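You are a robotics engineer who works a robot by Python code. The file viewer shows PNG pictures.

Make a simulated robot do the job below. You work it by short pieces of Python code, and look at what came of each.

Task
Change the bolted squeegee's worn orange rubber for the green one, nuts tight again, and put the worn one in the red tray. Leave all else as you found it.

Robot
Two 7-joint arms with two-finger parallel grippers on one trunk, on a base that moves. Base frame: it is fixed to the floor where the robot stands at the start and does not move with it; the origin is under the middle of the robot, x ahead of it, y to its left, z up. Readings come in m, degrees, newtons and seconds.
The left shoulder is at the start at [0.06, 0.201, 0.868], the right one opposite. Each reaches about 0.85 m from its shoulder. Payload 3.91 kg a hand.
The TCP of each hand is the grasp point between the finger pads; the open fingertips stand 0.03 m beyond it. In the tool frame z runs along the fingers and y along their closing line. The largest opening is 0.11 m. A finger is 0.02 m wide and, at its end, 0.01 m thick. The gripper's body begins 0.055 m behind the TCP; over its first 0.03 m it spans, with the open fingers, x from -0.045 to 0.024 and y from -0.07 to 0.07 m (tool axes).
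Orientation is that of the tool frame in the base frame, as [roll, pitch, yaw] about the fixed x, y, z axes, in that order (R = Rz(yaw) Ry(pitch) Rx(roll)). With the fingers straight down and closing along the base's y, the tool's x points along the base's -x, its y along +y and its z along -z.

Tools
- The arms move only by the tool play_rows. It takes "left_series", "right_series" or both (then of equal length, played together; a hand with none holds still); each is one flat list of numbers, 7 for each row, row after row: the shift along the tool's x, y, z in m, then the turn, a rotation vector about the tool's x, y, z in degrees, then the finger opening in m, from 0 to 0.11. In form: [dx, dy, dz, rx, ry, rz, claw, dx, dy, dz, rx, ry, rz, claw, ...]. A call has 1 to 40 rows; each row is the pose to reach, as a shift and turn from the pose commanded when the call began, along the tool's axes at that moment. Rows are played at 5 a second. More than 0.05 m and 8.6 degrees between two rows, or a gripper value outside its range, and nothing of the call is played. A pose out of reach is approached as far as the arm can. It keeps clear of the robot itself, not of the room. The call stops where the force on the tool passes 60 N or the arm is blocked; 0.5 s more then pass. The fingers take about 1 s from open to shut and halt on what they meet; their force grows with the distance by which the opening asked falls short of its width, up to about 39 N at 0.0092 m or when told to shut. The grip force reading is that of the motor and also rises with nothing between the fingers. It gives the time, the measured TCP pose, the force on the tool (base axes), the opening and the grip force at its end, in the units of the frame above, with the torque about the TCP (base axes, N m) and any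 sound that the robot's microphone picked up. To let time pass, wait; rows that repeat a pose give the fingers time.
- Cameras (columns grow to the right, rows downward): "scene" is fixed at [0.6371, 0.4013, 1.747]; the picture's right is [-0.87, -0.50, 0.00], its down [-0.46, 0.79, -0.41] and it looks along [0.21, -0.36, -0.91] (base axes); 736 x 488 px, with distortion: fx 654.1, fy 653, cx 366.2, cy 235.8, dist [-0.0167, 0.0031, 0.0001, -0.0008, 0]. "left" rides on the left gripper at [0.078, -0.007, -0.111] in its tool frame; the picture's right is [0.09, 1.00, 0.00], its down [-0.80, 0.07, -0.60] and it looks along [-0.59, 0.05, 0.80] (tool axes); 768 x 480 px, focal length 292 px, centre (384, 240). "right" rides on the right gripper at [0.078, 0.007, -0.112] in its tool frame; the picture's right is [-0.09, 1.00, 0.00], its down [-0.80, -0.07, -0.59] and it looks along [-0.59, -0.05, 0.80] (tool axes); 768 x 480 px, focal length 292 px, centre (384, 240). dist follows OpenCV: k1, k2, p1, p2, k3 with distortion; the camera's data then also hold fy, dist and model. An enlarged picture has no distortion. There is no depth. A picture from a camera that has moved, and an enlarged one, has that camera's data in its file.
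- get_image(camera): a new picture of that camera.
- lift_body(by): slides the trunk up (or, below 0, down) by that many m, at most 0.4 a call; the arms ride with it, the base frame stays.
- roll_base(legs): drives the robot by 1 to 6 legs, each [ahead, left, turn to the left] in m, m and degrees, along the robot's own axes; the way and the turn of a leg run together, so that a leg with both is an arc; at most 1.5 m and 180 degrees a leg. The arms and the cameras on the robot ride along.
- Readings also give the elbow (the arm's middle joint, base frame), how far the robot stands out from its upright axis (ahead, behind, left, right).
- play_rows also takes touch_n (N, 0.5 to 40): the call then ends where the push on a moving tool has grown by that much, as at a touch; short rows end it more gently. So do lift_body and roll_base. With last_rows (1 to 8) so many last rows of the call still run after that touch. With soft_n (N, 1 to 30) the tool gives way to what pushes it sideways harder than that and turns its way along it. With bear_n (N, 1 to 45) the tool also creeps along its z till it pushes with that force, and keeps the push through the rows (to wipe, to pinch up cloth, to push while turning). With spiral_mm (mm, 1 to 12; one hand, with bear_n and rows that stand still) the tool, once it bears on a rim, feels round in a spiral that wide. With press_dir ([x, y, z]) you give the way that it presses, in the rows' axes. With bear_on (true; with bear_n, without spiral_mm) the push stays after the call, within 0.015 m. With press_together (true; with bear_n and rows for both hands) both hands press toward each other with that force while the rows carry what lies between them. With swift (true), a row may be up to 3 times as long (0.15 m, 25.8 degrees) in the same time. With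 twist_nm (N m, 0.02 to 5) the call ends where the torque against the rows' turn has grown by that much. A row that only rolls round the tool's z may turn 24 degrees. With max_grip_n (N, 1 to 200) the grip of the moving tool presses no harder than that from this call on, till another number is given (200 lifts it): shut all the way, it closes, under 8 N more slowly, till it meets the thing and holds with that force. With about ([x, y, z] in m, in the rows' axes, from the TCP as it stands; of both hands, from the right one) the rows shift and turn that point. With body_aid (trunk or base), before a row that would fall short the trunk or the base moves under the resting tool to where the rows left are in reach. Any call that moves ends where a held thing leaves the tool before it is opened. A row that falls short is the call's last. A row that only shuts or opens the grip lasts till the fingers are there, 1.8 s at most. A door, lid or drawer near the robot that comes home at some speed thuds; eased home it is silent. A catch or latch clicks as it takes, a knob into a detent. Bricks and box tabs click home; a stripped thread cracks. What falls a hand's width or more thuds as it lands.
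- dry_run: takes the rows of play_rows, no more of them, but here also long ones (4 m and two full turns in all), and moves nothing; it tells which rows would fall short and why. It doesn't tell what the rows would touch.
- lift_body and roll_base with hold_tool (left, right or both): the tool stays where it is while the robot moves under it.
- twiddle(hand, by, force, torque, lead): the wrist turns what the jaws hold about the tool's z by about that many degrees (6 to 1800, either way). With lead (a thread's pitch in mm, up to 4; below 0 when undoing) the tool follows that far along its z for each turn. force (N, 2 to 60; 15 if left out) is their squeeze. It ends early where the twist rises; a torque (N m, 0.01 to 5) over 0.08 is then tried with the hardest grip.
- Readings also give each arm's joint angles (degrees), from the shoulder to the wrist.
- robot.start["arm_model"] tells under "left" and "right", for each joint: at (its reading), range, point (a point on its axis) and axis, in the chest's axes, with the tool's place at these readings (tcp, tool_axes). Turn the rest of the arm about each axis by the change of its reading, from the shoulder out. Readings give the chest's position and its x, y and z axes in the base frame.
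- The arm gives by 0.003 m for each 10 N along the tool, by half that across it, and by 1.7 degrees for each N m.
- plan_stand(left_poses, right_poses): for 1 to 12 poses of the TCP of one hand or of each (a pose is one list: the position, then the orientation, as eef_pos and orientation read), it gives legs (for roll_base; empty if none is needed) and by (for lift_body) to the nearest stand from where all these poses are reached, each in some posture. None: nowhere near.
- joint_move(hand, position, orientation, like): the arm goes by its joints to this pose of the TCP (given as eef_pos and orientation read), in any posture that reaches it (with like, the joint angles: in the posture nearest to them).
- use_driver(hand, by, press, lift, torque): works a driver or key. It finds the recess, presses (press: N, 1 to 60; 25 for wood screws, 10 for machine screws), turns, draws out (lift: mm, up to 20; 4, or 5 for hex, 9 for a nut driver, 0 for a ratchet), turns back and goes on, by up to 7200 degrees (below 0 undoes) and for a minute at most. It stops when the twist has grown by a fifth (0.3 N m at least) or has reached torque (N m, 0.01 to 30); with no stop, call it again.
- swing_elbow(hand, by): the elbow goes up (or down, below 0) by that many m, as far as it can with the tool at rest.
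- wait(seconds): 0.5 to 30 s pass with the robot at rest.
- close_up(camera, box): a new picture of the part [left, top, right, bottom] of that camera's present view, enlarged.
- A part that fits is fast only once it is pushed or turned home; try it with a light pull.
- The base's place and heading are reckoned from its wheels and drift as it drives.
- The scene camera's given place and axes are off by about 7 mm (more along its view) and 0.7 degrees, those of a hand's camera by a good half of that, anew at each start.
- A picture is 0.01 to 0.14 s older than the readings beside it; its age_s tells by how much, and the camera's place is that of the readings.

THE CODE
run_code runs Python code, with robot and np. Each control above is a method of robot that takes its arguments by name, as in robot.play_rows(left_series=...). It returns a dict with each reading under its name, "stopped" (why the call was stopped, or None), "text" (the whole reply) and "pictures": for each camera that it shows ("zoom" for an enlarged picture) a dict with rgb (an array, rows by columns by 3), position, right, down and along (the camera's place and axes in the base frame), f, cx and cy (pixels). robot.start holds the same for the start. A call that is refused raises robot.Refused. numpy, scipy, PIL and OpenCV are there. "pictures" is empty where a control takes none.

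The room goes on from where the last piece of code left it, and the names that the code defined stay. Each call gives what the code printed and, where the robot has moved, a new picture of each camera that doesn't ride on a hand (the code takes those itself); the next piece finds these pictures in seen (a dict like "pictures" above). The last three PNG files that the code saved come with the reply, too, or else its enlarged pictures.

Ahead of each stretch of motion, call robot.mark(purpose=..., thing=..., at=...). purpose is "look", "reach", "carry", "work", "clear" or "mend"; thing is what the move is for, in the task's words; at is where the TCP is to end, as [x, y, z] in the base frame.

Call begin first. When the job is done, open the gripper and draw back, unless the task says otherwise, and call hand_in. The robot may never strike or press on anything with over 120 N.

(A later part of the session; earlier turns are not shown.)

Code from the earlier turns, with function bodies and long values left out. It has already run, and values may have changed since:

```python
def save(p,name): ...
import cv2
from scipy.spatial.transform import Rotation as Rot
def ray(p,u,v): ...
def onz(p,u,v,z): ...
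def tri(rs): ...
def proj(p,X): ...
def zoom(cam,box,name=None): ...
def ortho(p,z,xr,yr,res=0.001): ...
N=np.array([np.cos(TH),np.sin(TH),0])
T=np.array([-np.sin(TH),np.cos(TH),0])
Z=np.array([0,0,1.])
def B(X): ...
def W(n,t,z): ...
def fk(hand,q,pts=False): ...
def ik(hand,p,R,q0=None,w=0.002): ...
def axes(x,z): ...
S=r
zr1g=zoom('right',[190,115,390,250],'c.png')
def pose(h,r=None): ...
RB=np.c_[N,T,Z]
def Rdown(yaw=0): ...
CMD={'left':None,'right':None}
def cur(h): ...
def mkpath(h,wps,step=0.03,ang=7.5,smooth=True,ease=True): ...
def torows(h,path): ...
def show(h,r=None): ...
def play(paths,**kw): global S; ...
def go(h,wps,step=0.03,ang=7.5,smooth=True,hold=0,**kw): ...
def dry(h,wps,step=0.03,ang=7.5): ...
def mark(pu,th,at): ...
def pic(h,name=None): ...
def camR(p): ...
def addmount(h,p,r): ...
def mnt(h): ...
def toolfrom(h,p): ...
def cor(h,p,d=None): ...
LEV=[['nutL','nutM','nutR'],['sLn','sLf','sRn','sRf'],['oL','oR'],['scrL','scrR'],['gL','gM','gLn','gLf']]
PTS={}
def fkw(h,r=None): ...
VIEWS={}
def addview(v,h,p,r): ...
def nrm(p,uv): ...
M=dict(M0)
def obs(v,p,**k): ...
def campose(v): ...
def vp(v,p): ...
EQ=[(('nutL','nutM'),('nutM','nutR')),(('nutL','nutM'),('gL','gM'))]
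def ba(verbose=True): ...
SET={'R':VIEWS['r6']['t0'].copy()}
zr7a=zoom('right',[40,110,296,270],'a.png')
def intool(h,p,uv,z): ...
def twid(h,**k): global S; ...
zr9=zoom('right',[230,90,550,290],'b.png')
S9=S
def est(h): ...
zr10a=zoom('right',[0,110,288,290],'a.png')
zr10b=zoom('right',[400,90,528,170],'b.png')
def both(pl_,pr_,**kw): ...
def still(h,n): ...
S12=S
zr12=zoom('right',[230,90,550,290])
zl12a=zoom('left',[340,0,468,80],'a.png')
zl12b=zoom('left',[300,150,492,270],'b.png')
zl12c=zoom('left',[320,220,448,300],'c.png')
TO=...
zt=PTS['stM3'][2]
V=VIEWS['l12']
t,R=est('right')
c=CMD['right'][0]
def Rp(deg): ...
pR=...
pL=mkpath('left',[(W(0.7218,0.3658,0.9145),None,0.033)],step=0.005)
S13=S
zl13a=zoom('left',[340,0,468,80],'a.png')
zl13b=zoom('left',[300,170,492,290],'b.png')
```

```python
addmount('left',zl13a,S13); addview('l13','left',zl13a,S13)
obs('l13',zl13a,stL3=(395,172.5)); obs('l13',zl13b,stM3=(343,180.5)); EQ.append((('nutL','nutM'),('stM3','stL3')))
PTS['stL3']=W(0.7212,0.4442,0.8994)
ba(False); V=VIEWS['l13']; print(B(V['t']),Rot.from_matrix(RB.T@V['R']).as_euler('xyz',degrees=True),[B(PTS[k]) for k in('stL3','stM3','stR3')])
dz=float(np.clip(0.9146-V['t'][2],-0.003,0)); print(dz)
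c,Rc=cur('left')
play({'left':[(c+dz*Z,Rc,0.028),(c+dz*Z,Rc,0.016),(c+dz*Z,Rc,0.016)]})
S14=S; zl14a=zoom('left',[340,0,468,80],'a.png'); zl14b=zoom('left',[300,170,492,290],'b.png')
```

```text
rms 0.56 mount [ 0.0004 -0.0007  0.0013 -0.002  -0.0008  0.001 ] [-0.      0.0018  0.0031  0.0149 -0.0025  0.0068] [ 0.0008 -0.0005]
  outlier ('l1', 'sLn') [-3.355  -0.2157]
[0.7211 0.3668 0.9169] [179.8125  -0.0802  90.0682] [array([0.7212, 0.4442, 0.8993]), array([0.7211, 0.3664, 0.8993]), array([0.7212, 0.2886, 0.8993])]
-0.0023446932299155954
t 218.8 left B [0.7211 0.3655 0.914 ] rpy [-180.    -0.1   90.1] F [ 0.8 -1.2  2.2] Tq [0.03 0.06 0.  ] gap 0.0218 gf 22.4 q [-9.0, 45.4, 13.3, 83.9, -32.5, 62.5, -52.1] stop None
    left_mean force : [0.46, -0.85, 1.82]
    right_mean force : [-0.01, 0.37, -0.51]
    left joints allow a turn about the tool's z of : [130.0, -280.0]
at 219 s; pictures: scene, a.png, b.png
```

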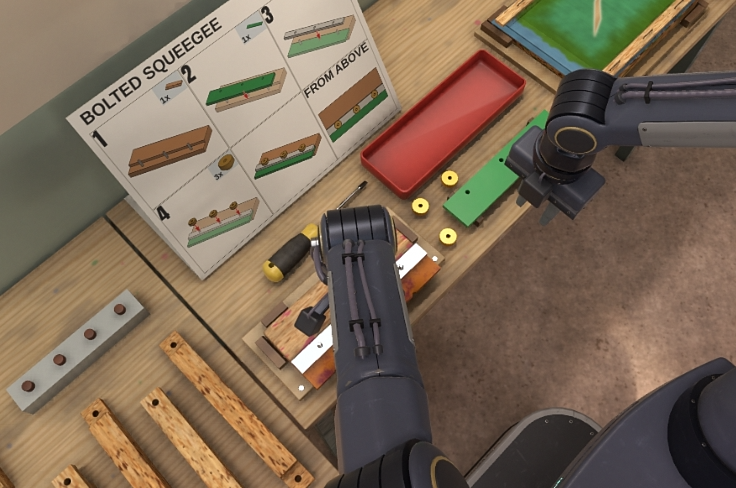

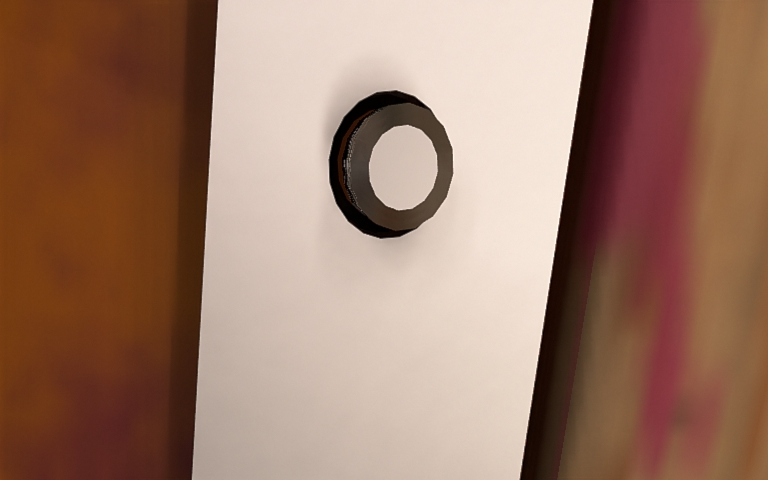

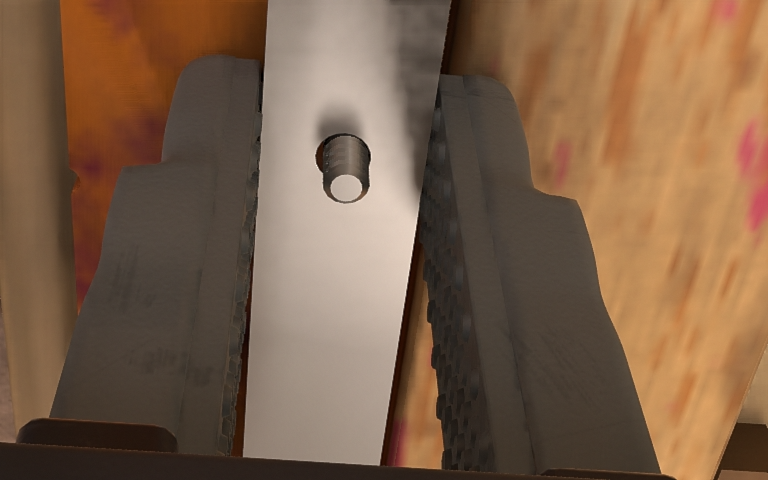

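```python
STRIP_CMD=cur('left'); c,Rc=STRIP_CMD
mark('carry','clamp strip',W(0.72,0.62,1.0))
go('left',[(c+0.03*Z,None,None)],step=0.005,touch_n=8)
S15=S; zl15a=zoom('left',[340,0,468,80],'a.png'); zl15b=zoom('left',[300,170,492,290],'b.png')
for n_,t_ in ((0.63,0.366),(0.64,0.366),(0.64,0.35)):
    dry('right',[(W(0.62,0.2,0.94),Rp(45),None),(W(n_,t_,0.88),Rp(0),None),(W(0.67,t_,0.88),Rp(0),None)])
```

```text
t 220.7 left B [0.7205 0.3659 0.9439] rpy [179.9   0.   90.1] F [-0.1 -0.4 -1.2] Tq [0.   0.   0.04] gap 0.0218 gf 22.6 q [-9.8, 43.1, 14.2, 82.2, -31.3, 66.5, -53.0] stop None
    left joints allow a turn about the tool's z of : [130.0, -280.0]
every row is in reach
every row is in reach
every row is in reach
at 221 s; pictures: scene, a.png, b.png
```

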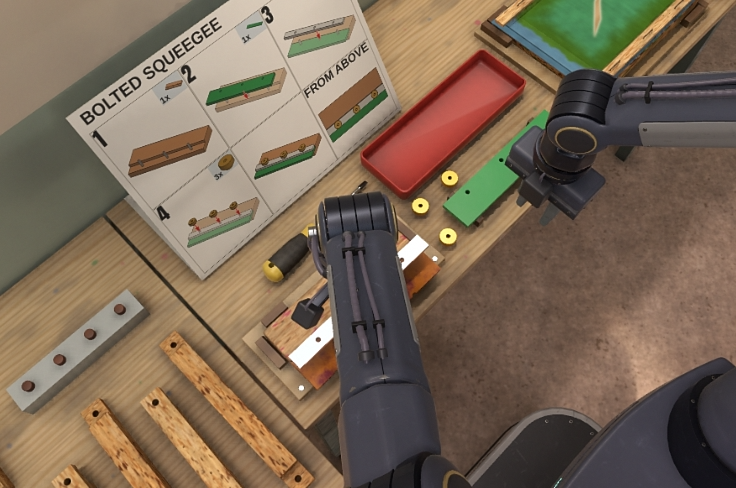

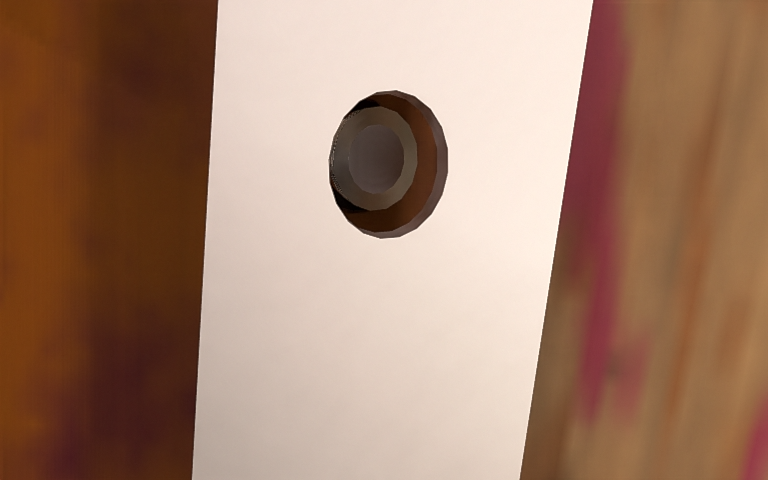

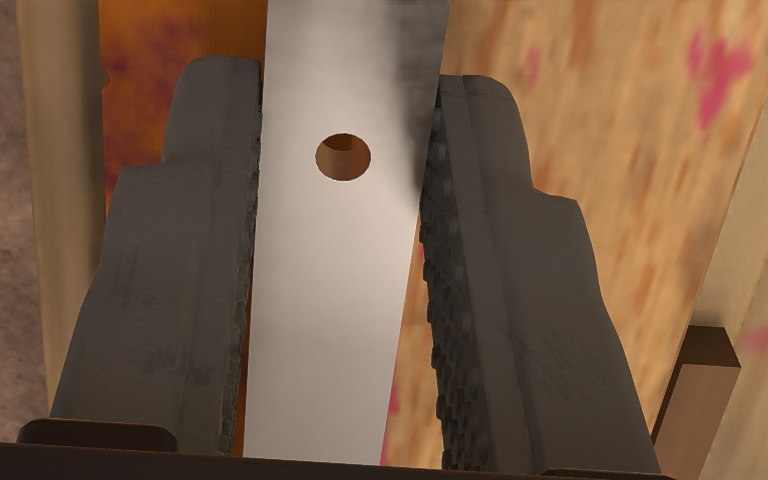

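```python
def intoolx(h,p,uv,x):
    a,b=M[h]; d=b@np.r_[nrm(p,uv),1]; return a+d*(x-a[0])/d[0]
for uv in [(258,60),(205,56),(185,63),(174,85),(163,160),(120,167),(105,220),(90,290),(52,415)]: print(uv,intoolx('left',zl15b,uv,0.0095)+[0,0.0109,0])
v=vp('r10',zr10b)
print('orange top',B(onz(v,278,82,0.883)),'board top',B(onz(v,484,117,0.861)))
def onn(p,u,v,n): o,d=ray(p,u,v); return o+d*(n-o@N)/(d@N)
n0=B(onz(v,278,82,0.883))[0]; print('orange bottom',B(onn(v,264,63,n0)))
n1=B(onz(v,455,90,0.8497)); print('board bottom',n1,B(onn(v,476,111,n1[0])))
print('strip',B(onz(v,287,399,0.8915)),B(onn(v,272,371,B(onz(v,287,399,0.8915))[0])))
zoom('scene',[490,120,620,230],'a.png')
```

```text
(258, 60) [ 0.0095 -0.0012  0.03  ]
(205, 56) [ 0.0095 -0.0082  0.03  ]
(185, 63) [ 0.0095 -0.0105  0.0275]
(174, 85) [ 0.0095 -0.0112  0.0213]
(163, 160) [ 0.0095 -0.0104  0.0032]
(120, 167) [ 0.0095 -0.0149  0.001 ]
(105, 220) [ 0.0095 -0.0149 -0.0096]
(90, 290) [ 0.0095 -0.0144 -0.0215]
(52, 415) [ 0.0095 -0.0147 -0.0388]
orange top [0.6833 0.4856 0.883 ] board top [0.6935 0.511  0.861 ]
orange bottom [0.6833 0.4858 0.8743]
board bottom [0.693  0.5108 0.8497] [0.693  0.5104 0.86  ]
strip [0.71   0.4856 0.8915] [0.71   0.4855 0.8835]
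at 221 s; pictures: a.png
```

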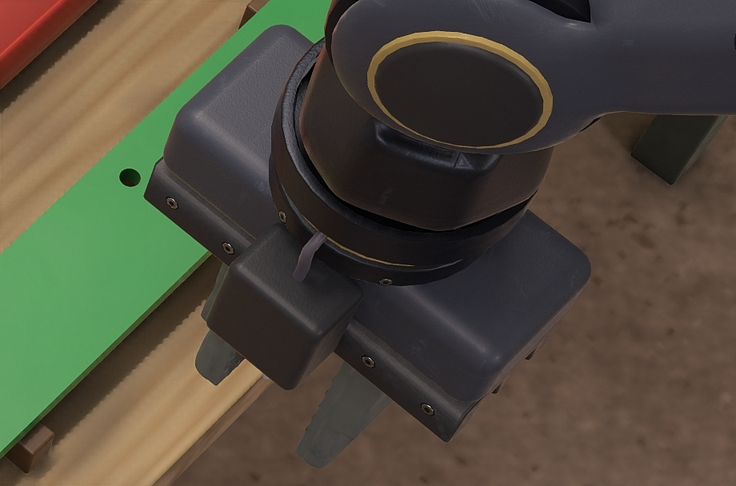

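```python
mark('reach','worn orange rubber',W(0.668,0.366,0.880))
pL=mkpath('left',[(W(0.72,0.40,0.975),None,None),(W(0.72,0.62,1.0),None,None)],step=0.03)
pR=still('right',2)+mkpath('right',[(W(0.625,0.22,0.945),Rp(45),0.022),(W(0.632,0.35,0.892),Rp(6),0.014),(W(0.640,0.366,0.880),Rp(0),0.014)],step=0.022,ang=6)
n=max(len(pL),len(pR)); print(robot.dry_run(left_series=torows('left',pL+[pL[-1]]*(n-len(pL))),right_series=torows('right',pR))['text'])
both(pL,pR)
S16=S; pr16=pic('right','a.png'); zr16=zoom('right',[300,120,492,240],'b.png')
```

```text
every row is in reach
t 225.4 left B [0.7193 0.6193 1.0024] rpy [179.9   0.   90.1] F [-0.6 -0.6 -2. ] Tq [-0.02  0.01 -0.01] gap 0.0218 gf 22.7 q [15.3, 28.0, 11.8, 78.3, -26.6, 73.9, -86.8] stop None
    left joints allow a turn about the tool's z of : [90.0, -290.0]
    right joints allow a turn about the tool's z of : [120.0, -180.0]
t 225.4 right B [0.6408 0.3671 0.878 ] rpy [-89.7  -0.1 -90.6] F [0.2 0.9 0.9] Tq [ 0.04 -0.02  0.03] gap 0.014 gf 0.2 q [-61.5, 79.1, -10.7, 112.4, -122.5, 87.3, 85.1] stop None
    left joints allow a turn about the tool's z of : [90.0, -290.0]
    right joints allow a turn about the tool's z of : [120.0, -180.0]
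at 225 s; pictures: scene, a.png, b.png
```

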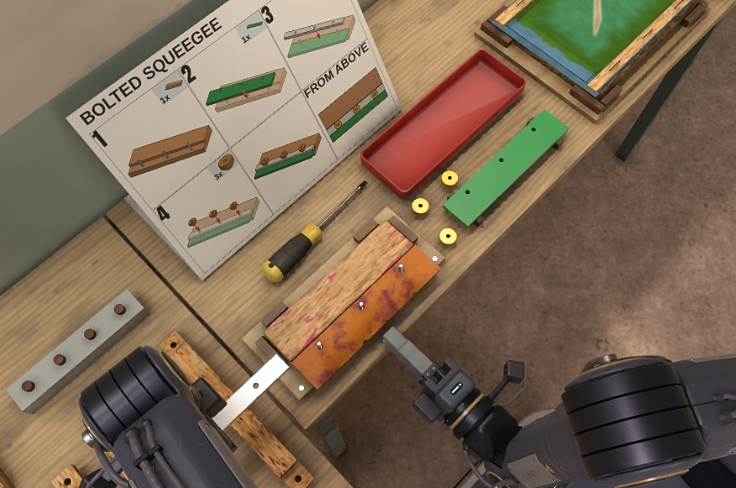

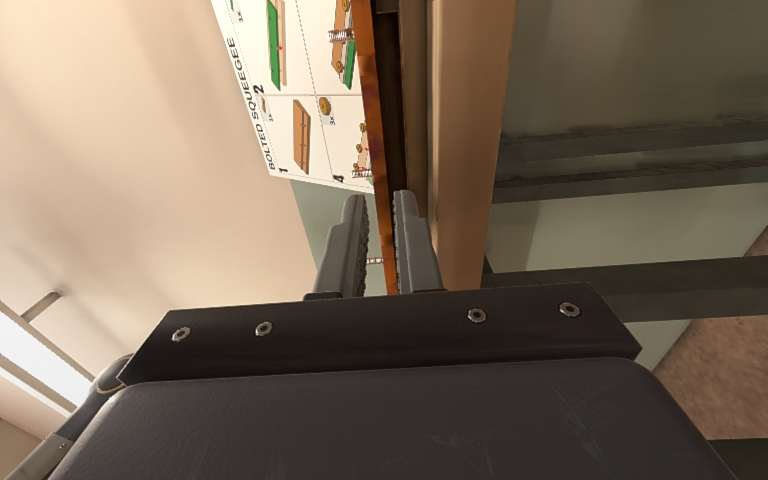

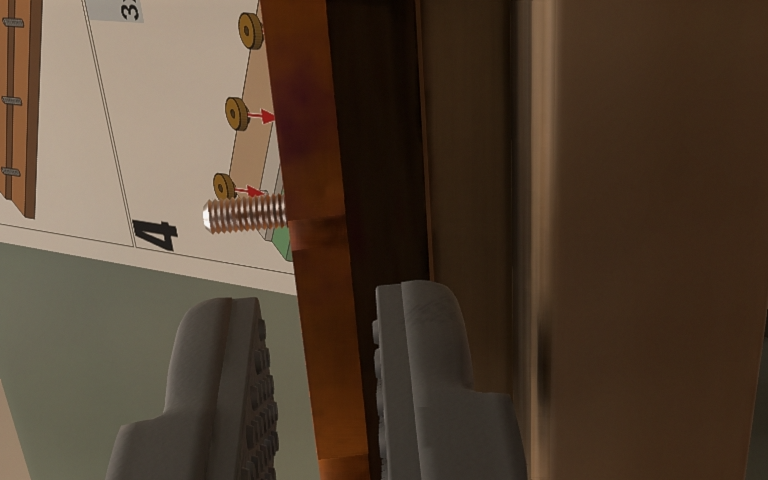

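```python
addmount('right',zr16,S16); addview('r16','right',zr16,S16); V=VIEWS['r16']; v=vp('r16',zr16)
print(B(V['t']),Rot.from_matrix(V['R']@Rp(0).T).as_rotvec(degrees=True)@RB)
for nm,uv,n in [('top',(261,0),0.6835),('top',(297,300),0.6835),('top',(320,475),0.6835),('bot',(326,0),0.6835),('bot',(353,300),0.6835),('bot',(369,475),0.6835),('board',(417,0),0.694),('board',(431,280),0.694),('boardbot',(508,0),0.693),('boardbot',(512,300),0.693),('stud',(203,217),0.7211)]:
    print(nm,B(onn(v,*uv,n)))
for uv in [(376,287),(430,281),(455,298),(464,330),(470,388),(510,394)]: print(intoolx('right',zr16,uv,0.0095))
```

```text
[0.6405 0.368  0.8783] [-0.1031 -0.2585 -0.5002]
top [0.6835 0.3244 0.8822]
top [0.6835 0.3655 0.8823]
top [0.6835 0.3963 0.8821]
bot [0.6835 0.3251 0.8742]
bot [0.6835 0.3662 0.8743]
bot [0.6835 0.397  0.8743]
board [0.694  0.3286 0.8625]
board [0.694  0.3691 0.8626]
boardbot [0.693  0.3295 0.8507]
boardbot [0.693  0.3731 0.8504]
stud [0.7211 0.3668 0.8999]
[0.0095 0.0077 0.03  ]
[0.0095 0.0148 0.0304]
[0.0095 0.0176 0.025 ]
[0.0095 0.018  0.0165]
[0.0095 0.0175 0.0031]
[0.0095 0.0217 0.0011]
at 225 s; pictures: none, as the robot has not moved
```

```python
c,Rc=cur('right'); Rg=Rot.from_rotvec(np.radians(0.4)*Z+np.radians(0.2)*T).as_matrix()@Rc
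go('right',[(c+W(0.016,-0.001,0.0008),Rg,None),(c+W(0.021,-0.001,0.003),Rg,None),(c+W(0.029,-0.001,0.0032),Rg,None)],step=0.004,touch_n=4)
S17=S; zr17=zoom('right',[300,120,492,240],'b.png')
```

```text
t 227.6 right B [0.6703 0.3664 0.8819] rpy [-89.7  -0.1 -89.9] F [-1.   0.6  0.3] Tq [ 0.02 -0.03 -0.01] gap 0.014 gf 0.0 q [-59.0, 78.2, -13.3, 109.7, -126.2, 83.9, 83.7] stop None
    right joints allow a turn about the tool's z of : [120.0, -160.0]
at 228 s; pictures: scene, b.png
```

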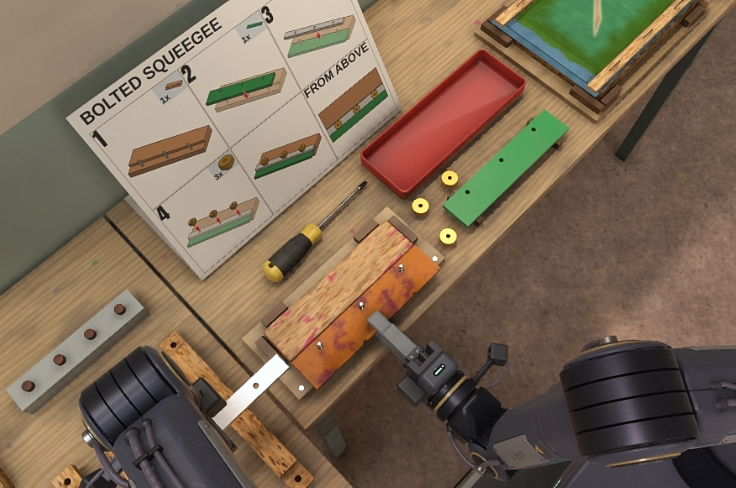

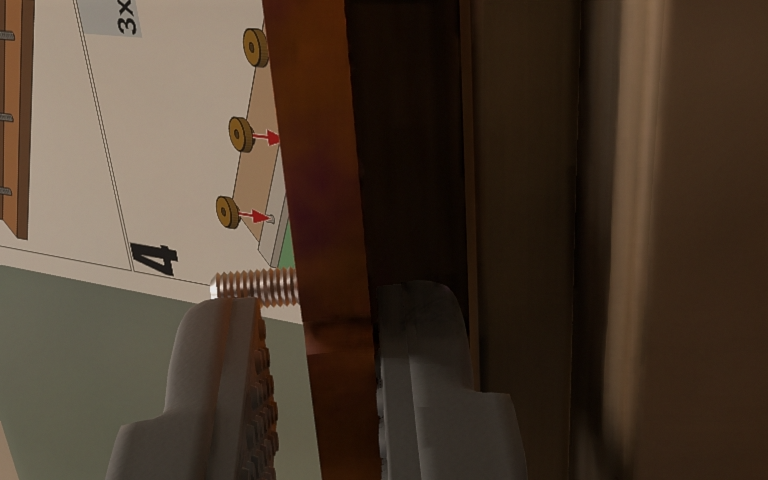

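```python
go('right',[(None,None,0.001)])
c,Rc=cur('right')
mark('carry','worn orange rubber',W(0.835,0.052,0.905))
go('right',[(c+0.033*Z,None,None)],step=0.004,touch_n=6)
S18=S; zr18=zoom('right',[300,120,492,240],'b.png'); pr18=pic('right','a.png')
```

```text
t 228.4 right B [0.6702 0.3656 0.8803] rpy [-89.8  -0.2 -89.9] F [-0.4  0.2  0.4] Tq [-0.03  0.04  0.01] gap 0.0074 gf 39.0 q [-59.0, 78.3, -13.3, 109.8, -126.3, 83.9, 83.8] stop None
    left_mean force : [0.13, 0.1, -1.08]
    right_mean force : [-0.11, -0.14, 0.12]
    right joints allow a turn about the tool's z of : [120.0, -160.0]
t 230.9 right B [0.6698 0.3654 0.9142] rpy [-89.8  -0.2 -89.9] F [-0.5 -0.  -1. ] Tq [0.   0.06 0.01] gap 0.0074 gf 38.8 q [-60.3, 72.3, -13.4, 112.6, -126.0, 82.1, 80.9] stop None
    right joints allow a turn about the tool's z of : [130.0, -190.0]
at 231 s; pictures: scene, b.png, a.png
```

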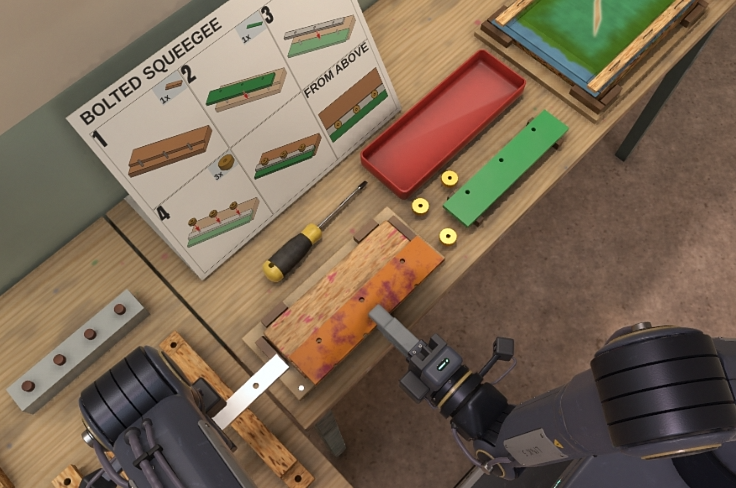

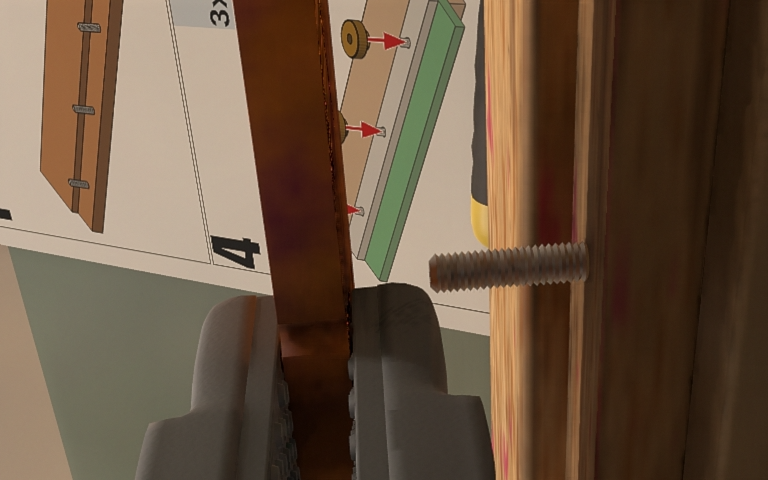

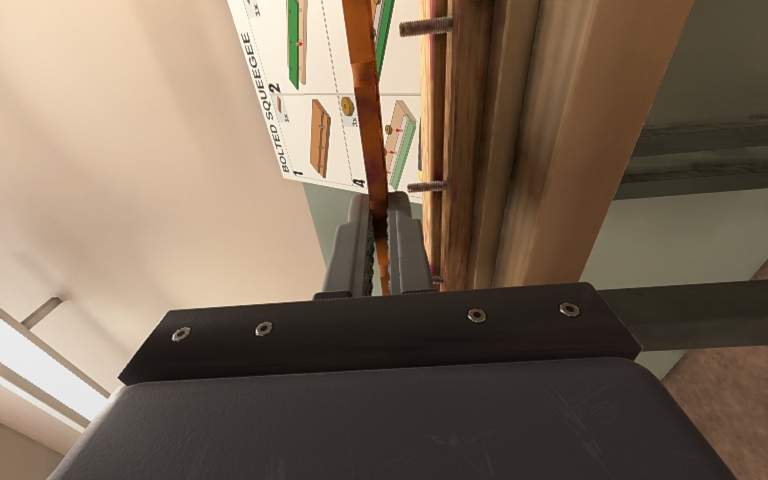

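```python
addview('r9','right',zr9,S9); addview('r12','right',zr12,S12)
for z in (0.868,0.872,0.876): print(z,B(onz(vp('r9',zr9),560,210,z)),B(onz(vp('r1',zr1g),450,294,z)))
wp=[(W(0.675,0.33,0.955),Rp(12),None),(W(0.74,0.16,0.98),Rp(35),None),(W(0.828,0.056,0.96),Rp(45),None),(W(0.833,0.052,0.922),Rp(45),None)]
dry('right',wp,step=0.028,ang=5)
```

```text
0.868 [0.7949 0.1457 0.868 ] [0.8078 0.0899 0.868 ]
0.872 [0.7968 0.1468 0.872 ] [0.8059 0.0913 0.872 ]
0.876 [0.7986 0.1478 0.876 ] [0.8039 0.0927 0.876 ]
every row is in reach
at 231 s; pictures: scene
```

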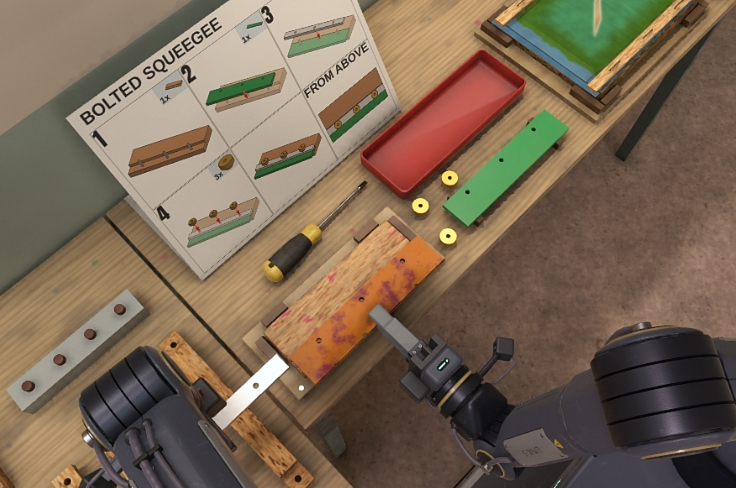

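```python
mark('carry','worn orange rubber',W(0.836,0.054,0.905))
wp=[(W(0.675,0.33,0.955),Rp(12),None),(W(0.74,0.16,0.98),Rp(36),None),(W(0.83,0.058,0.965),Rp(50),None),(W(0.835,0.054,0.925),Rp(50),None)]
go('right',wp,step=0.028,ang=5)
pic('right','a.png'); zoom('scene',[340,30,560,210],'b.png')
```

```text
t 234.8 right B [0.8343 0.0518 0.9217] rpy [-139.7   -0.1  -90.5] F [-0.6  1.2 -2. ] Tq [0.05 0.04 0.03] gap 0.0074 gf 39.3 q [-24.7, 44.8, -39.1, 92.9, -129.9, -10.6, 40.6] stop None
    right joints allow a turn about the tool's z of : [150.0, -240.0]
at 235 s; pictures: scene, a.png, b.png
```

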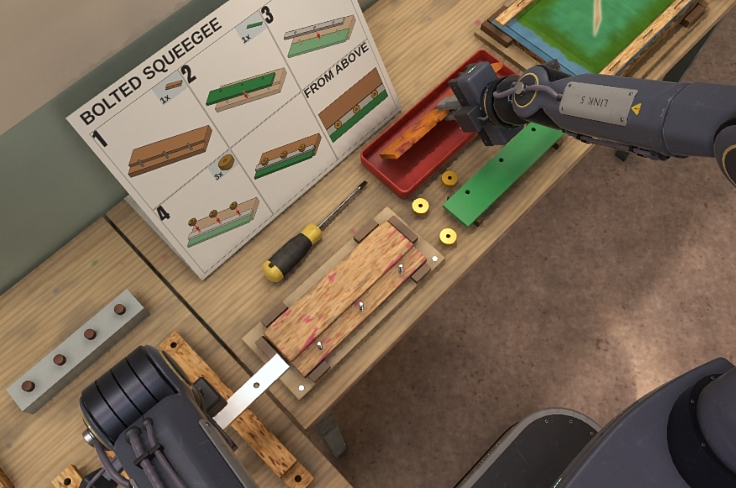

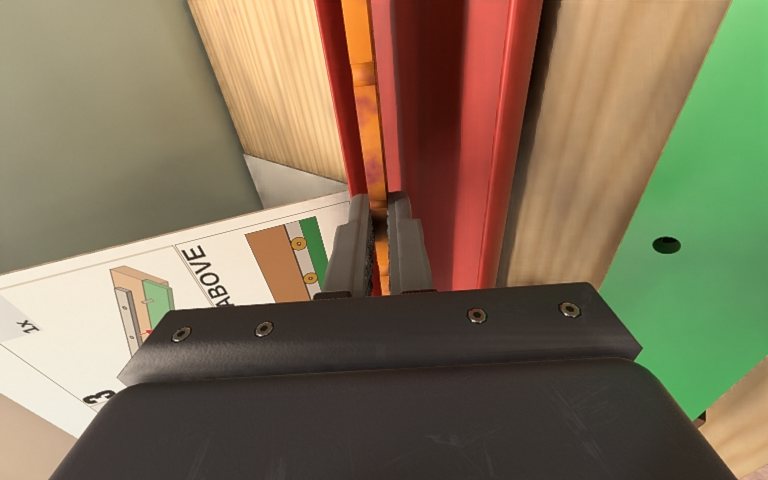

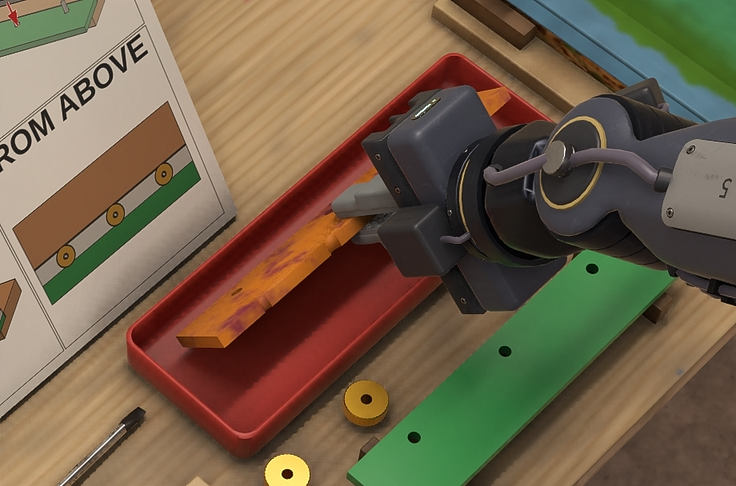

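```python
c,Rc=cur('right')
go('right',[(c+W(0.001,0.001,-0.028),None,None)],step=0.003,touch_n=3)
t,R=est('right'); print(B(t)); CMD['right']=(W(0.8357,0.0547,t[2]),Rc)
zoom('scene',[340,30,560,210],'b.png')
c=CMD['right'][0]
dry('right',[(c+W(-0.006,0,0),Rp(66),0.025),(c+W(-0.012,0,0.04),Rp(72),0.04),(W(0.726,0.0475,0.95),Rp(90),0.07),(W(0.726,0.0475,0.897),Rp(90),0.07)],step=0.02,ang=4)
```

```text
t 237.2 right B [0.8347 0.0538 0.9048] rpy [-139.5    0.   -90.5] F [-1.  -0.6  0. ] Tq [ 0.02 -0.   -0.04] gap 0.0074 gf 39.1 q [-21.4, 45.6, -34.8, 93.1, -128.5, -7.6, 38.0] stop stopped in row 10 (right hand): the force on the tool changed by as much as was asked; the commanded pose now lies on the row's line, as far along as the tool got
    right joints allow a turn about the tool's z of : [150.0, -240.0]
    stopped in row 10 (right hand) : the force on the tool changed by as much as was asked; the commanded pose now lies on the row's line, as far along as the tool got
[0.8341 0.0541 0.9051]
every row is in reach
at 237 s; pictures: scene, b.png
```

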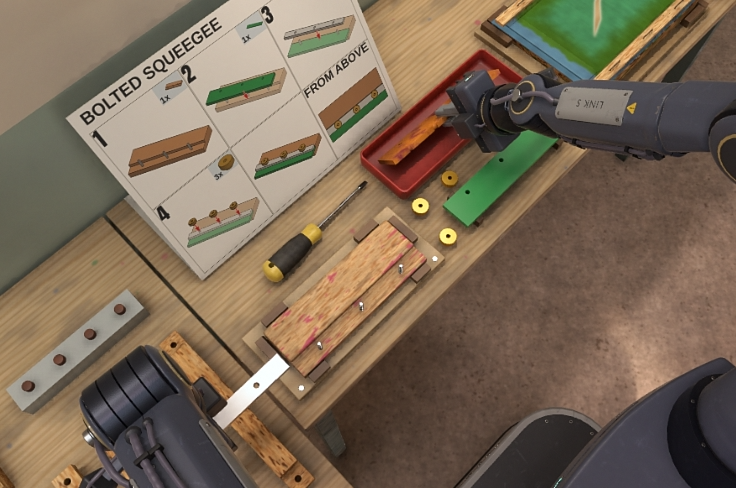

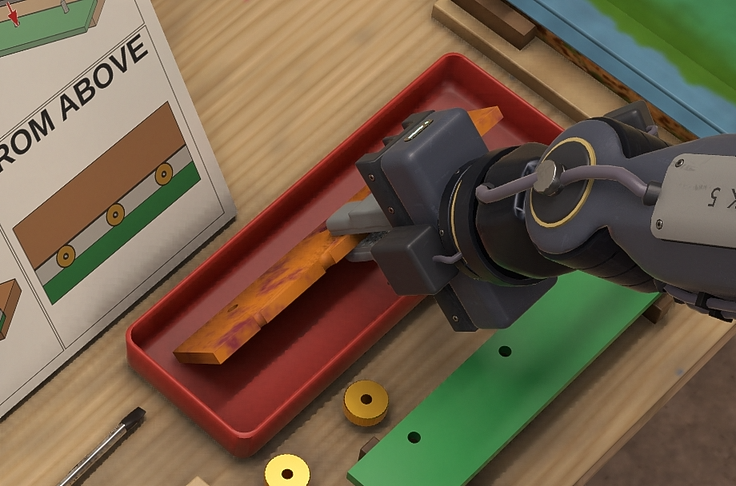

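```python
p=mkpath('right',[(c+W(-0.006,0,0),Rp(66),0.025),(c+W(-0.012,0,0.04),Rp(72),0.04),(W(0.726,0.0475,0.95),Rp(90),0.07),(W(0.726,0.0475,0.897),Rp(90),0.07)],step=0.02,ang=4)
p+=[(W(0.726,0.0475,0.95),Rp(90),0.05),(W(0.709,0.366,0.95),Rp(90),0.05),(W(0.709,0.366,0.912),Rp(90),0.05),(W(0.709,0.366,0.96),Rp(90),0.05),(W(0.777,0.12,0.95),Rdown(180),0.05),(W(0.777,0.12,0.886),Rdown(180),0.05),(W(0.721,0.444,0.95),Rdown(180),0.05),(W(0.721,0.444,0.93),Rdown(90),0.05),(W(0.721,0.444,0.93),Rdown(0),0.05)]
r=robot.dry_run(right_series=torows('right',p)); print(len(p),{k:v for k,v in r.items() if k!='pictures'})
```

```text
24 {'stopped': None, 'text': 'right hand would fall short: row 24 (row 24: joint 7 at its end (1 is at the shoulder); short by 0.001 m and 19.0 degrees; another posture of the arm reaches the last pose; with body_aid the robot looks for a place from which the rows are in reach)', 'right hand would fall short': 'row 24 (row 24: joint 7 at its end (1 is at the shoulder); short by 0.001 m and 19.0 degrees; another posture of the arm reaches the last pose; with body_aid the robot looks for a place from which the rows are in reach)'}
at 237 s; pictures: scene
```

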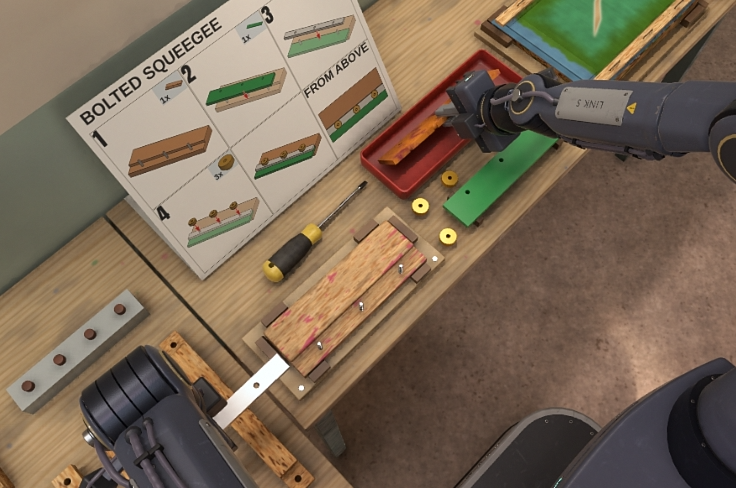

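```python
def Rpy(pitch,lean): return Rp(pitch)@Rot.from_euler('y',lean,degrees=True).as_matrix()
tail=[(W(0.726,0.0475,0.897),Rp(90),0.05),(W(0.726,0.0475,0.95),Rp(90),0.05),(W(0.709,0.366,0.95),Rp(90),0.05),(W(0.709,0.366,0.912),Rp(90),0.05),(W(0.709,0.366,0.96),Rp(90),0.05),(W(0.777,0.12,0.95),Rdown(180),0.05),(W(0.777,0.12,0.886),Rdown(180),0.05),(W(0.721,0.444,0.95),Rdown(180),0.05),(W(0.721,0.444,0.93),Rdown(90),0.05),(W(0.721,0.444,0.93),Rdown(0),0.05)]
for lean in (8,12,16,20):
    p=mkpath('right',[(c+W(-0.014,0,0),Rp(50),0.026),(c+W(-0.028,0,0.03),Rpy(50,lean*0.6),0.03),(W(0.785,0.05,0.95),Rpy(58,lean),0.04),(W(0.75,0.048,0.955),Rpy(76,lean*0.6),0.06),(W(0.726,0.0475,0.945),Rp(90),0.07)],step=0.02,ang=4)
    print(lean,len(p),robot.dry_run(right_series=torows('right',p+tail))['text'])
```

```text
8 14 right hand would fall short: row 24 (row 24: joint 7 at its end (1 is at the shoulder); short by 0.001 m and 19.0 degrees; another posture of the arm reaches the last pose; with body_aid the robot looks for a place from which the rows are in reach)
12 15 right hand would fall short: row 25 (row 25: joint 7 at its end (1 is at the shoulder); short by 0.001 m and 19.0 degrees; another posture of the arm reaches the last pose; with body_aid the robot looks for a place from which the rows are in reach)
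16 16 right hand would fall short: row 26 (row 26: joint 7 at its end (1 is at the shoulder); short by 0.001 m and 19.0 degrees; another posture of the arm reaches the last pose; with body_aid the robot looks for a place from which the rows are in reach)
20 18 right hand would fall short: row 28 (row 28: joint 7 at its end (1 is at the shoulder); short by 0.001 m and 19.0 degrees; another posture of the arm reaches the last pose; with body_aid the robot looks for a place from which the rows are in reach)
at 237 s; pictures: scene
```

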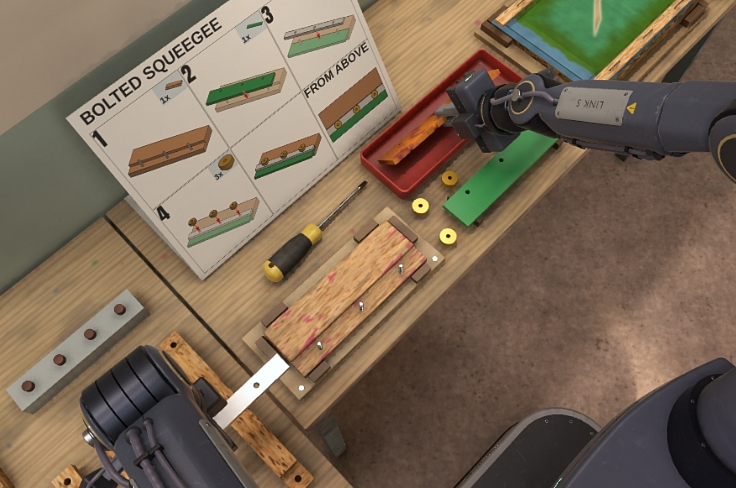

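```python
mark('clear','worn orange rubber',W(0.79,0.052,0.965))
p=[(c,Rp(50),0.016),(c+W(-0.004,0,0),Rp(50),0.024),(c+W(-0.009,0,0),Rp(51),0.026),(c+W(-0.014,0,0.001),Rp(52),0.026),(c+W(-0.018,0,0.004),Rp(52),0.026),(c+W(-0.023,0,0.013),Rp(52),0.026),(c+W(-0.03,0,0.03),Rp(52),0.03),(c+W(-0.038,0,0.048),Rp(52),0.05),(c+W(-0.044,0,0.06),Rp(52),0.068)]
play({'right':p})
zoom('scene',[340,30,560,210],'b.png')
Cc=np.array(S['chest axes']).T; oc=np.array(S['chest position'])
q1=ik('right',Cc.T@(W(0.7257,0.0475,0.96)-oc),Cc.T@Rp(90),[-3,35,2,85,-25,62,-72])[0]; q0=np.array(S['right_joint angles']); print(q1)
for a in np.linspace(0,1,6):
    t,R=fk('right',q0+(q1-q0)*a); print(B(oc+Cc@t),B(Cc@R[:,2]))
```

```text
t 239.8 right B [0.7917 0.056  0.9669] rpy [-141.7    0.   -90.1] F [0.2 0.1 0.9] Tq [-0.01  0.01 -0.01] gap 0.0675 gf 0.1 q [-37.8, 39.5, -53.0, 99.4, -133.0, -17.9, 45.1] stop None
    right joints allow a turn about the tool's z of : [140.0, -240.0]
[ -1.  34.   0.  82. -22.  66. -80.]
[0.7903 0.0533 0.9663] [ 0.6187 -0.0018 -0.7856]
[0.8394 0.0347 0.9945] [ 0.776  -0.1085 -0.6213]
[ 0.849  -0.0046  1.0031] [ 0.7514 -0.3064 -0.5843]
[ 0.823  -0.0304  0.9854] [ 0.5632 -0.4245 -0.7089]
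[ 0.7758 -0.0154  0.9601] [ 0.2837 -0.3252 -0.9021]
[0.7247 0.0418 0.9606] [-0.0004  0.0008 -1.    ]
at 240 s; pictures: scene, b.png
```

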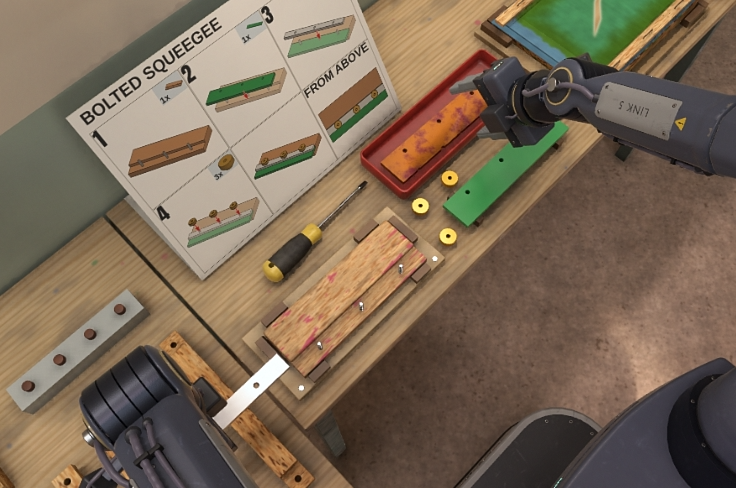

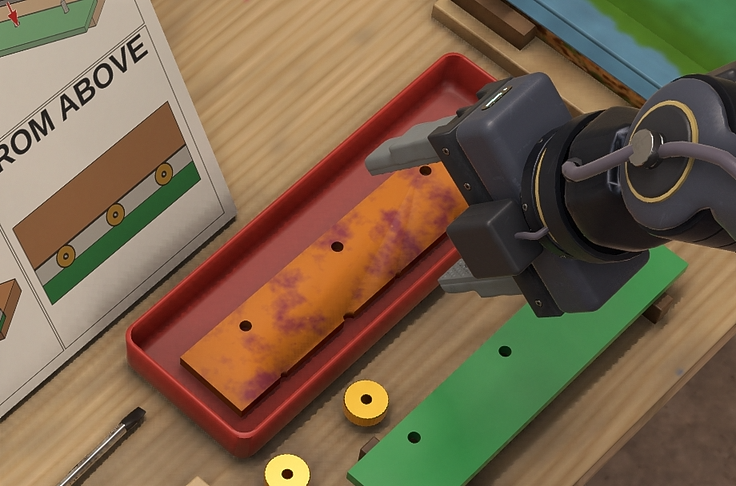

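```python
zsq=zoom('scene',[270,225,450,395],'c.png')
mark('reach','green rubber',W(0.7257,0.0475,0.896))
S=robot.joint_move(hand='right',position=[float(x) for x in W(0.7257,0.0475,0.955)],orientation=[float(x) for x in Rot.from_matrix(Rp(90)).as_euler('xyz',degrees=True)],like=[float(x) for x in q1]); show('right')
CMD['right']=(W(0.7257,0.0475,0.955),Rp(90))
S20=S; pr20=pic('right','a.png'); zr20a=zoom('right',[290,0,418,80],'b.png'); zr20b=zoom('right',[290,150,482,270]); zr20c=zoom('right',[320,220,448,300])
```

```text
t 243.0 right B [0.7258 0.0464 0.956 ] rpy [179.6   0.2 -89.8] F [ 0.9 -0.1  0.3] Tq [-0.01 -0.    0.  ] gap 0.0675 gf 0.0 q [-0.5, 34.5, 1.0, 82.1, -22.6, 65.8, -79.7] stop None
at 243 s; pictures: scene, c.png, a.png, b.png
```

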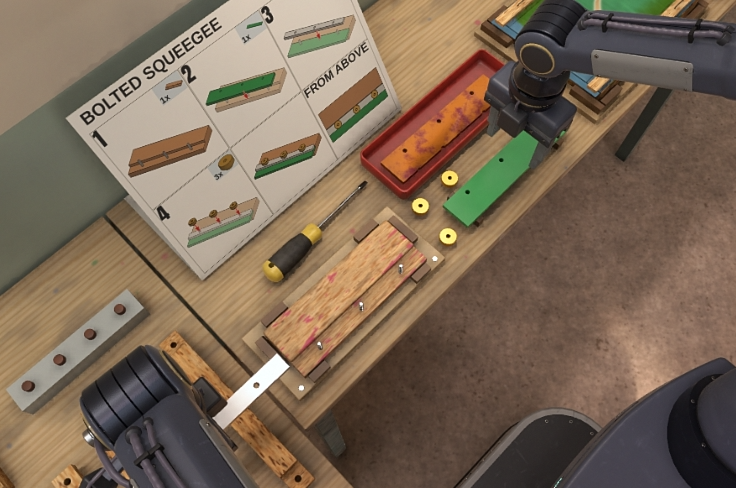

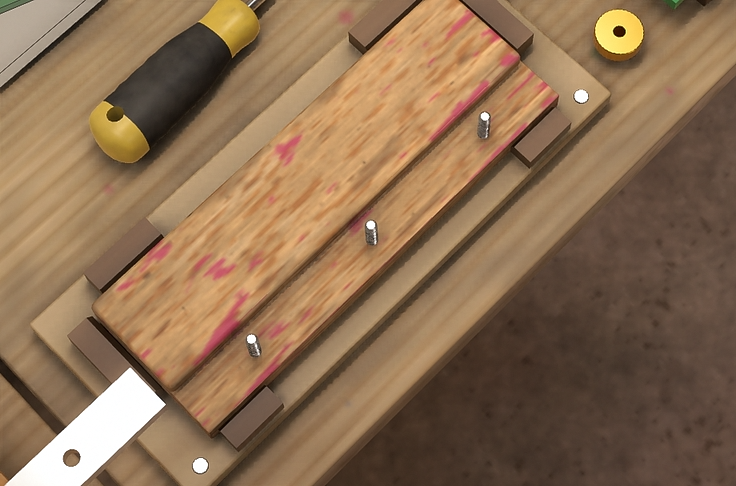

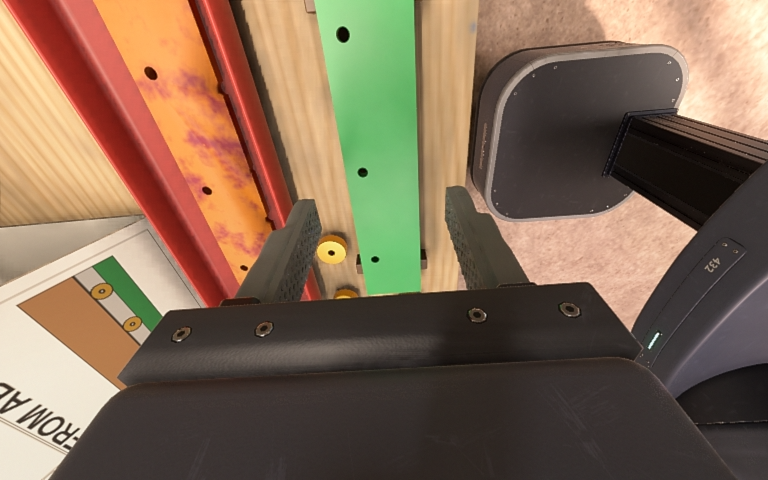

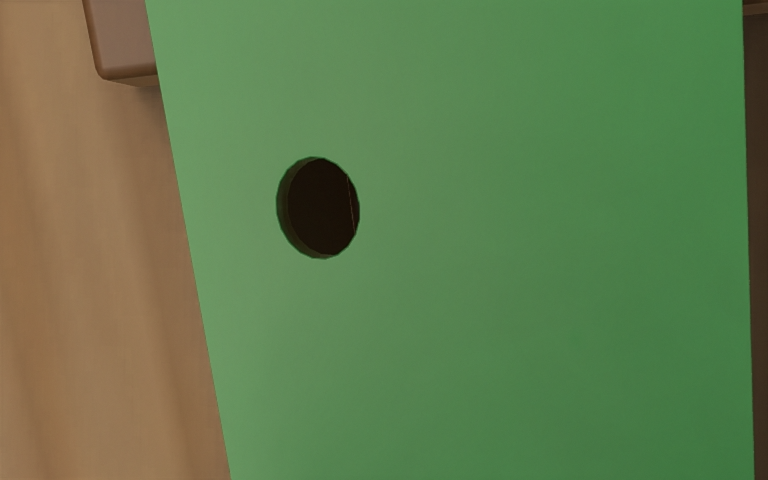

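```python
def blob(p,uv,tol=None,ch=None,rad=90,bg=None,draw=None):
    im=p['rgb'].astype(float); g=im.mean(2) if ch is None else im[...,ch]
    g=cv2.GaussianBlur(g,(0,0),0.8); u,v=int(round(uv[0])),int(round(uv[1]))
    m=(g<tol) if g[v,u]<tol else (g>tol)
    yy,xx=np.mgrid[:g.shape[0],:g.shape[1]]; m&=(xx-u)**2+(yy-v)**2<rad**2
    _,lab=cv2.connectedComponents(m.astype('u1')); mm=(lab==lab[v,u]).astype('u1')
    cs,_=cv2.findContours(mm,cv2.RETR_EXTERNAL,cv2.CHAIN_APPROX_NONE); e=cv2.fitEllipse(max(cs,key=len))
    return np.round(e[0],1),np.round(e[1],1)
addmount('right',zr20a,S20); addview('r20','right',zr20a,S20)
for p,k in((zr20a,'gR'),(zr20b,'gM'),(zr20c,'gL')):
    uv=proj(vp('r20',p),PTS[k]); e=blob(p,uv,tol=105,ch=1); print(k,uv,e); obs('r20',p,**{k:e[0]})
ba(False); V=VIEWS['r20']; print(B(V['t']),Rot.from_matrix(V['R']@Rp(90).T).as_rotvec(degrees=True)@RB,[B(PTS[k]) for k in('gL','gM','gR')])
v=vp('r20',zr20a); print([B(onz(v,*uv,PTS['gM'][2])) for uv in [(146,0),(231,479),(742,0),(754,479)]])
```

```text
gR [323.5642 221.0401] (array([317.5, 207.4]), array([ 82.7, 102.3]))
gM [293.3088  95.3121] (array([290.5,  89.6]), array([40.3, 43.3]))
gL [332.5349 242.7108] (array([330.7, 236.4]), array([39.6, 52. ]))
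rms 0.54 mount [ 0.0004 -0.0007  0.0013 -0.0019 -0.0009  0.0008] [ 0.      0.0019  0.0031  0.0145 -0.0025  0.0067] [ 0.0008 -0.0005]
  outlier ('l1', 'sLn') [-3.3419 -0.2348]
[0.7261 0.0474 0.9554] [0.14   0.4007 0.1332] [array([0.7386, 0.1251, 0.8734]), array([0.7386, 0.0472, 0.8734]), array([ 0.7387, -0.0308,  0.8734])]
[array([ 0.7505, -0.0462,  0.8734]), array([ 0.7506, -0.0105,  0.8734]), array([ 0.7006, -0.0416,  0.8734]), array([ 0.7006, -0.0058,  0.8734])]
at 243 s; pictures: none, as the robot has not moved
```

```python
go('right',[(W(0.7256,0.0472,0.8962),None,0.062)],step=0.016)
S21=S; zr21a=zoom('right',[290,0,418,80],'a.png'); zr21b=zoom('right',[270,150,494,290],'b.png')
addmount('right',zr21a,S21); addview('r21','right',zr21a,S21)
for p,k in((zr21a,'gR'),(zr21b,'gM')):
    uv=proj(vp('r21',p),PTS[k]); e=blob(p,uv,tol=95,ch=1); print(k,uv,e); obs('r21',p,**{k:e[0]})
ba(False); V=VIEWS['r21']; print(B(V['t']),Rot.from_matrix(V['R']@Rp(90).T).as_rotvec(degrees=True)@RB)
```

```text
t 244.4 right B [0.7246 0.0461 0.8963] rpy [179.9  -0.1 -89.9] F [0.8 0.  0.9] Tq [-0.   -0.02  0.02] gap 0.0617 gf 0.1 q [1.2, 39.1, 0.0, 86.2, -24.3, 56.8, -78.3] stop None
    right joints allow a turn about the tool's z of : [310.0, -110.0]
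gR [195.6507 226.9568] (array([187.4, 223. ]), array([117.4, 147.5]))
gM [290.4348 233.8709] (array([268.2, 204.7]), array([102.1, 167.5]))
rms 1.08 mount [ 0.0003 -0.0008  0.0012 -0.0014 -0.0004  0.0003] [-0.      0.0018  0.0031  0.015  -0.0018  0.0059] [ 0.0008 -0.0005]
  outlier ('l1', 'sLn') [-3.2157 -0.2692]
  outlier ('r21', 'gM') [13.6418  0.2178]
[0.7228 0.0473 0.9043] [-0.112   0.1325  0.228 ]
at 244 s; pictures: scene, a.png, b.png
```

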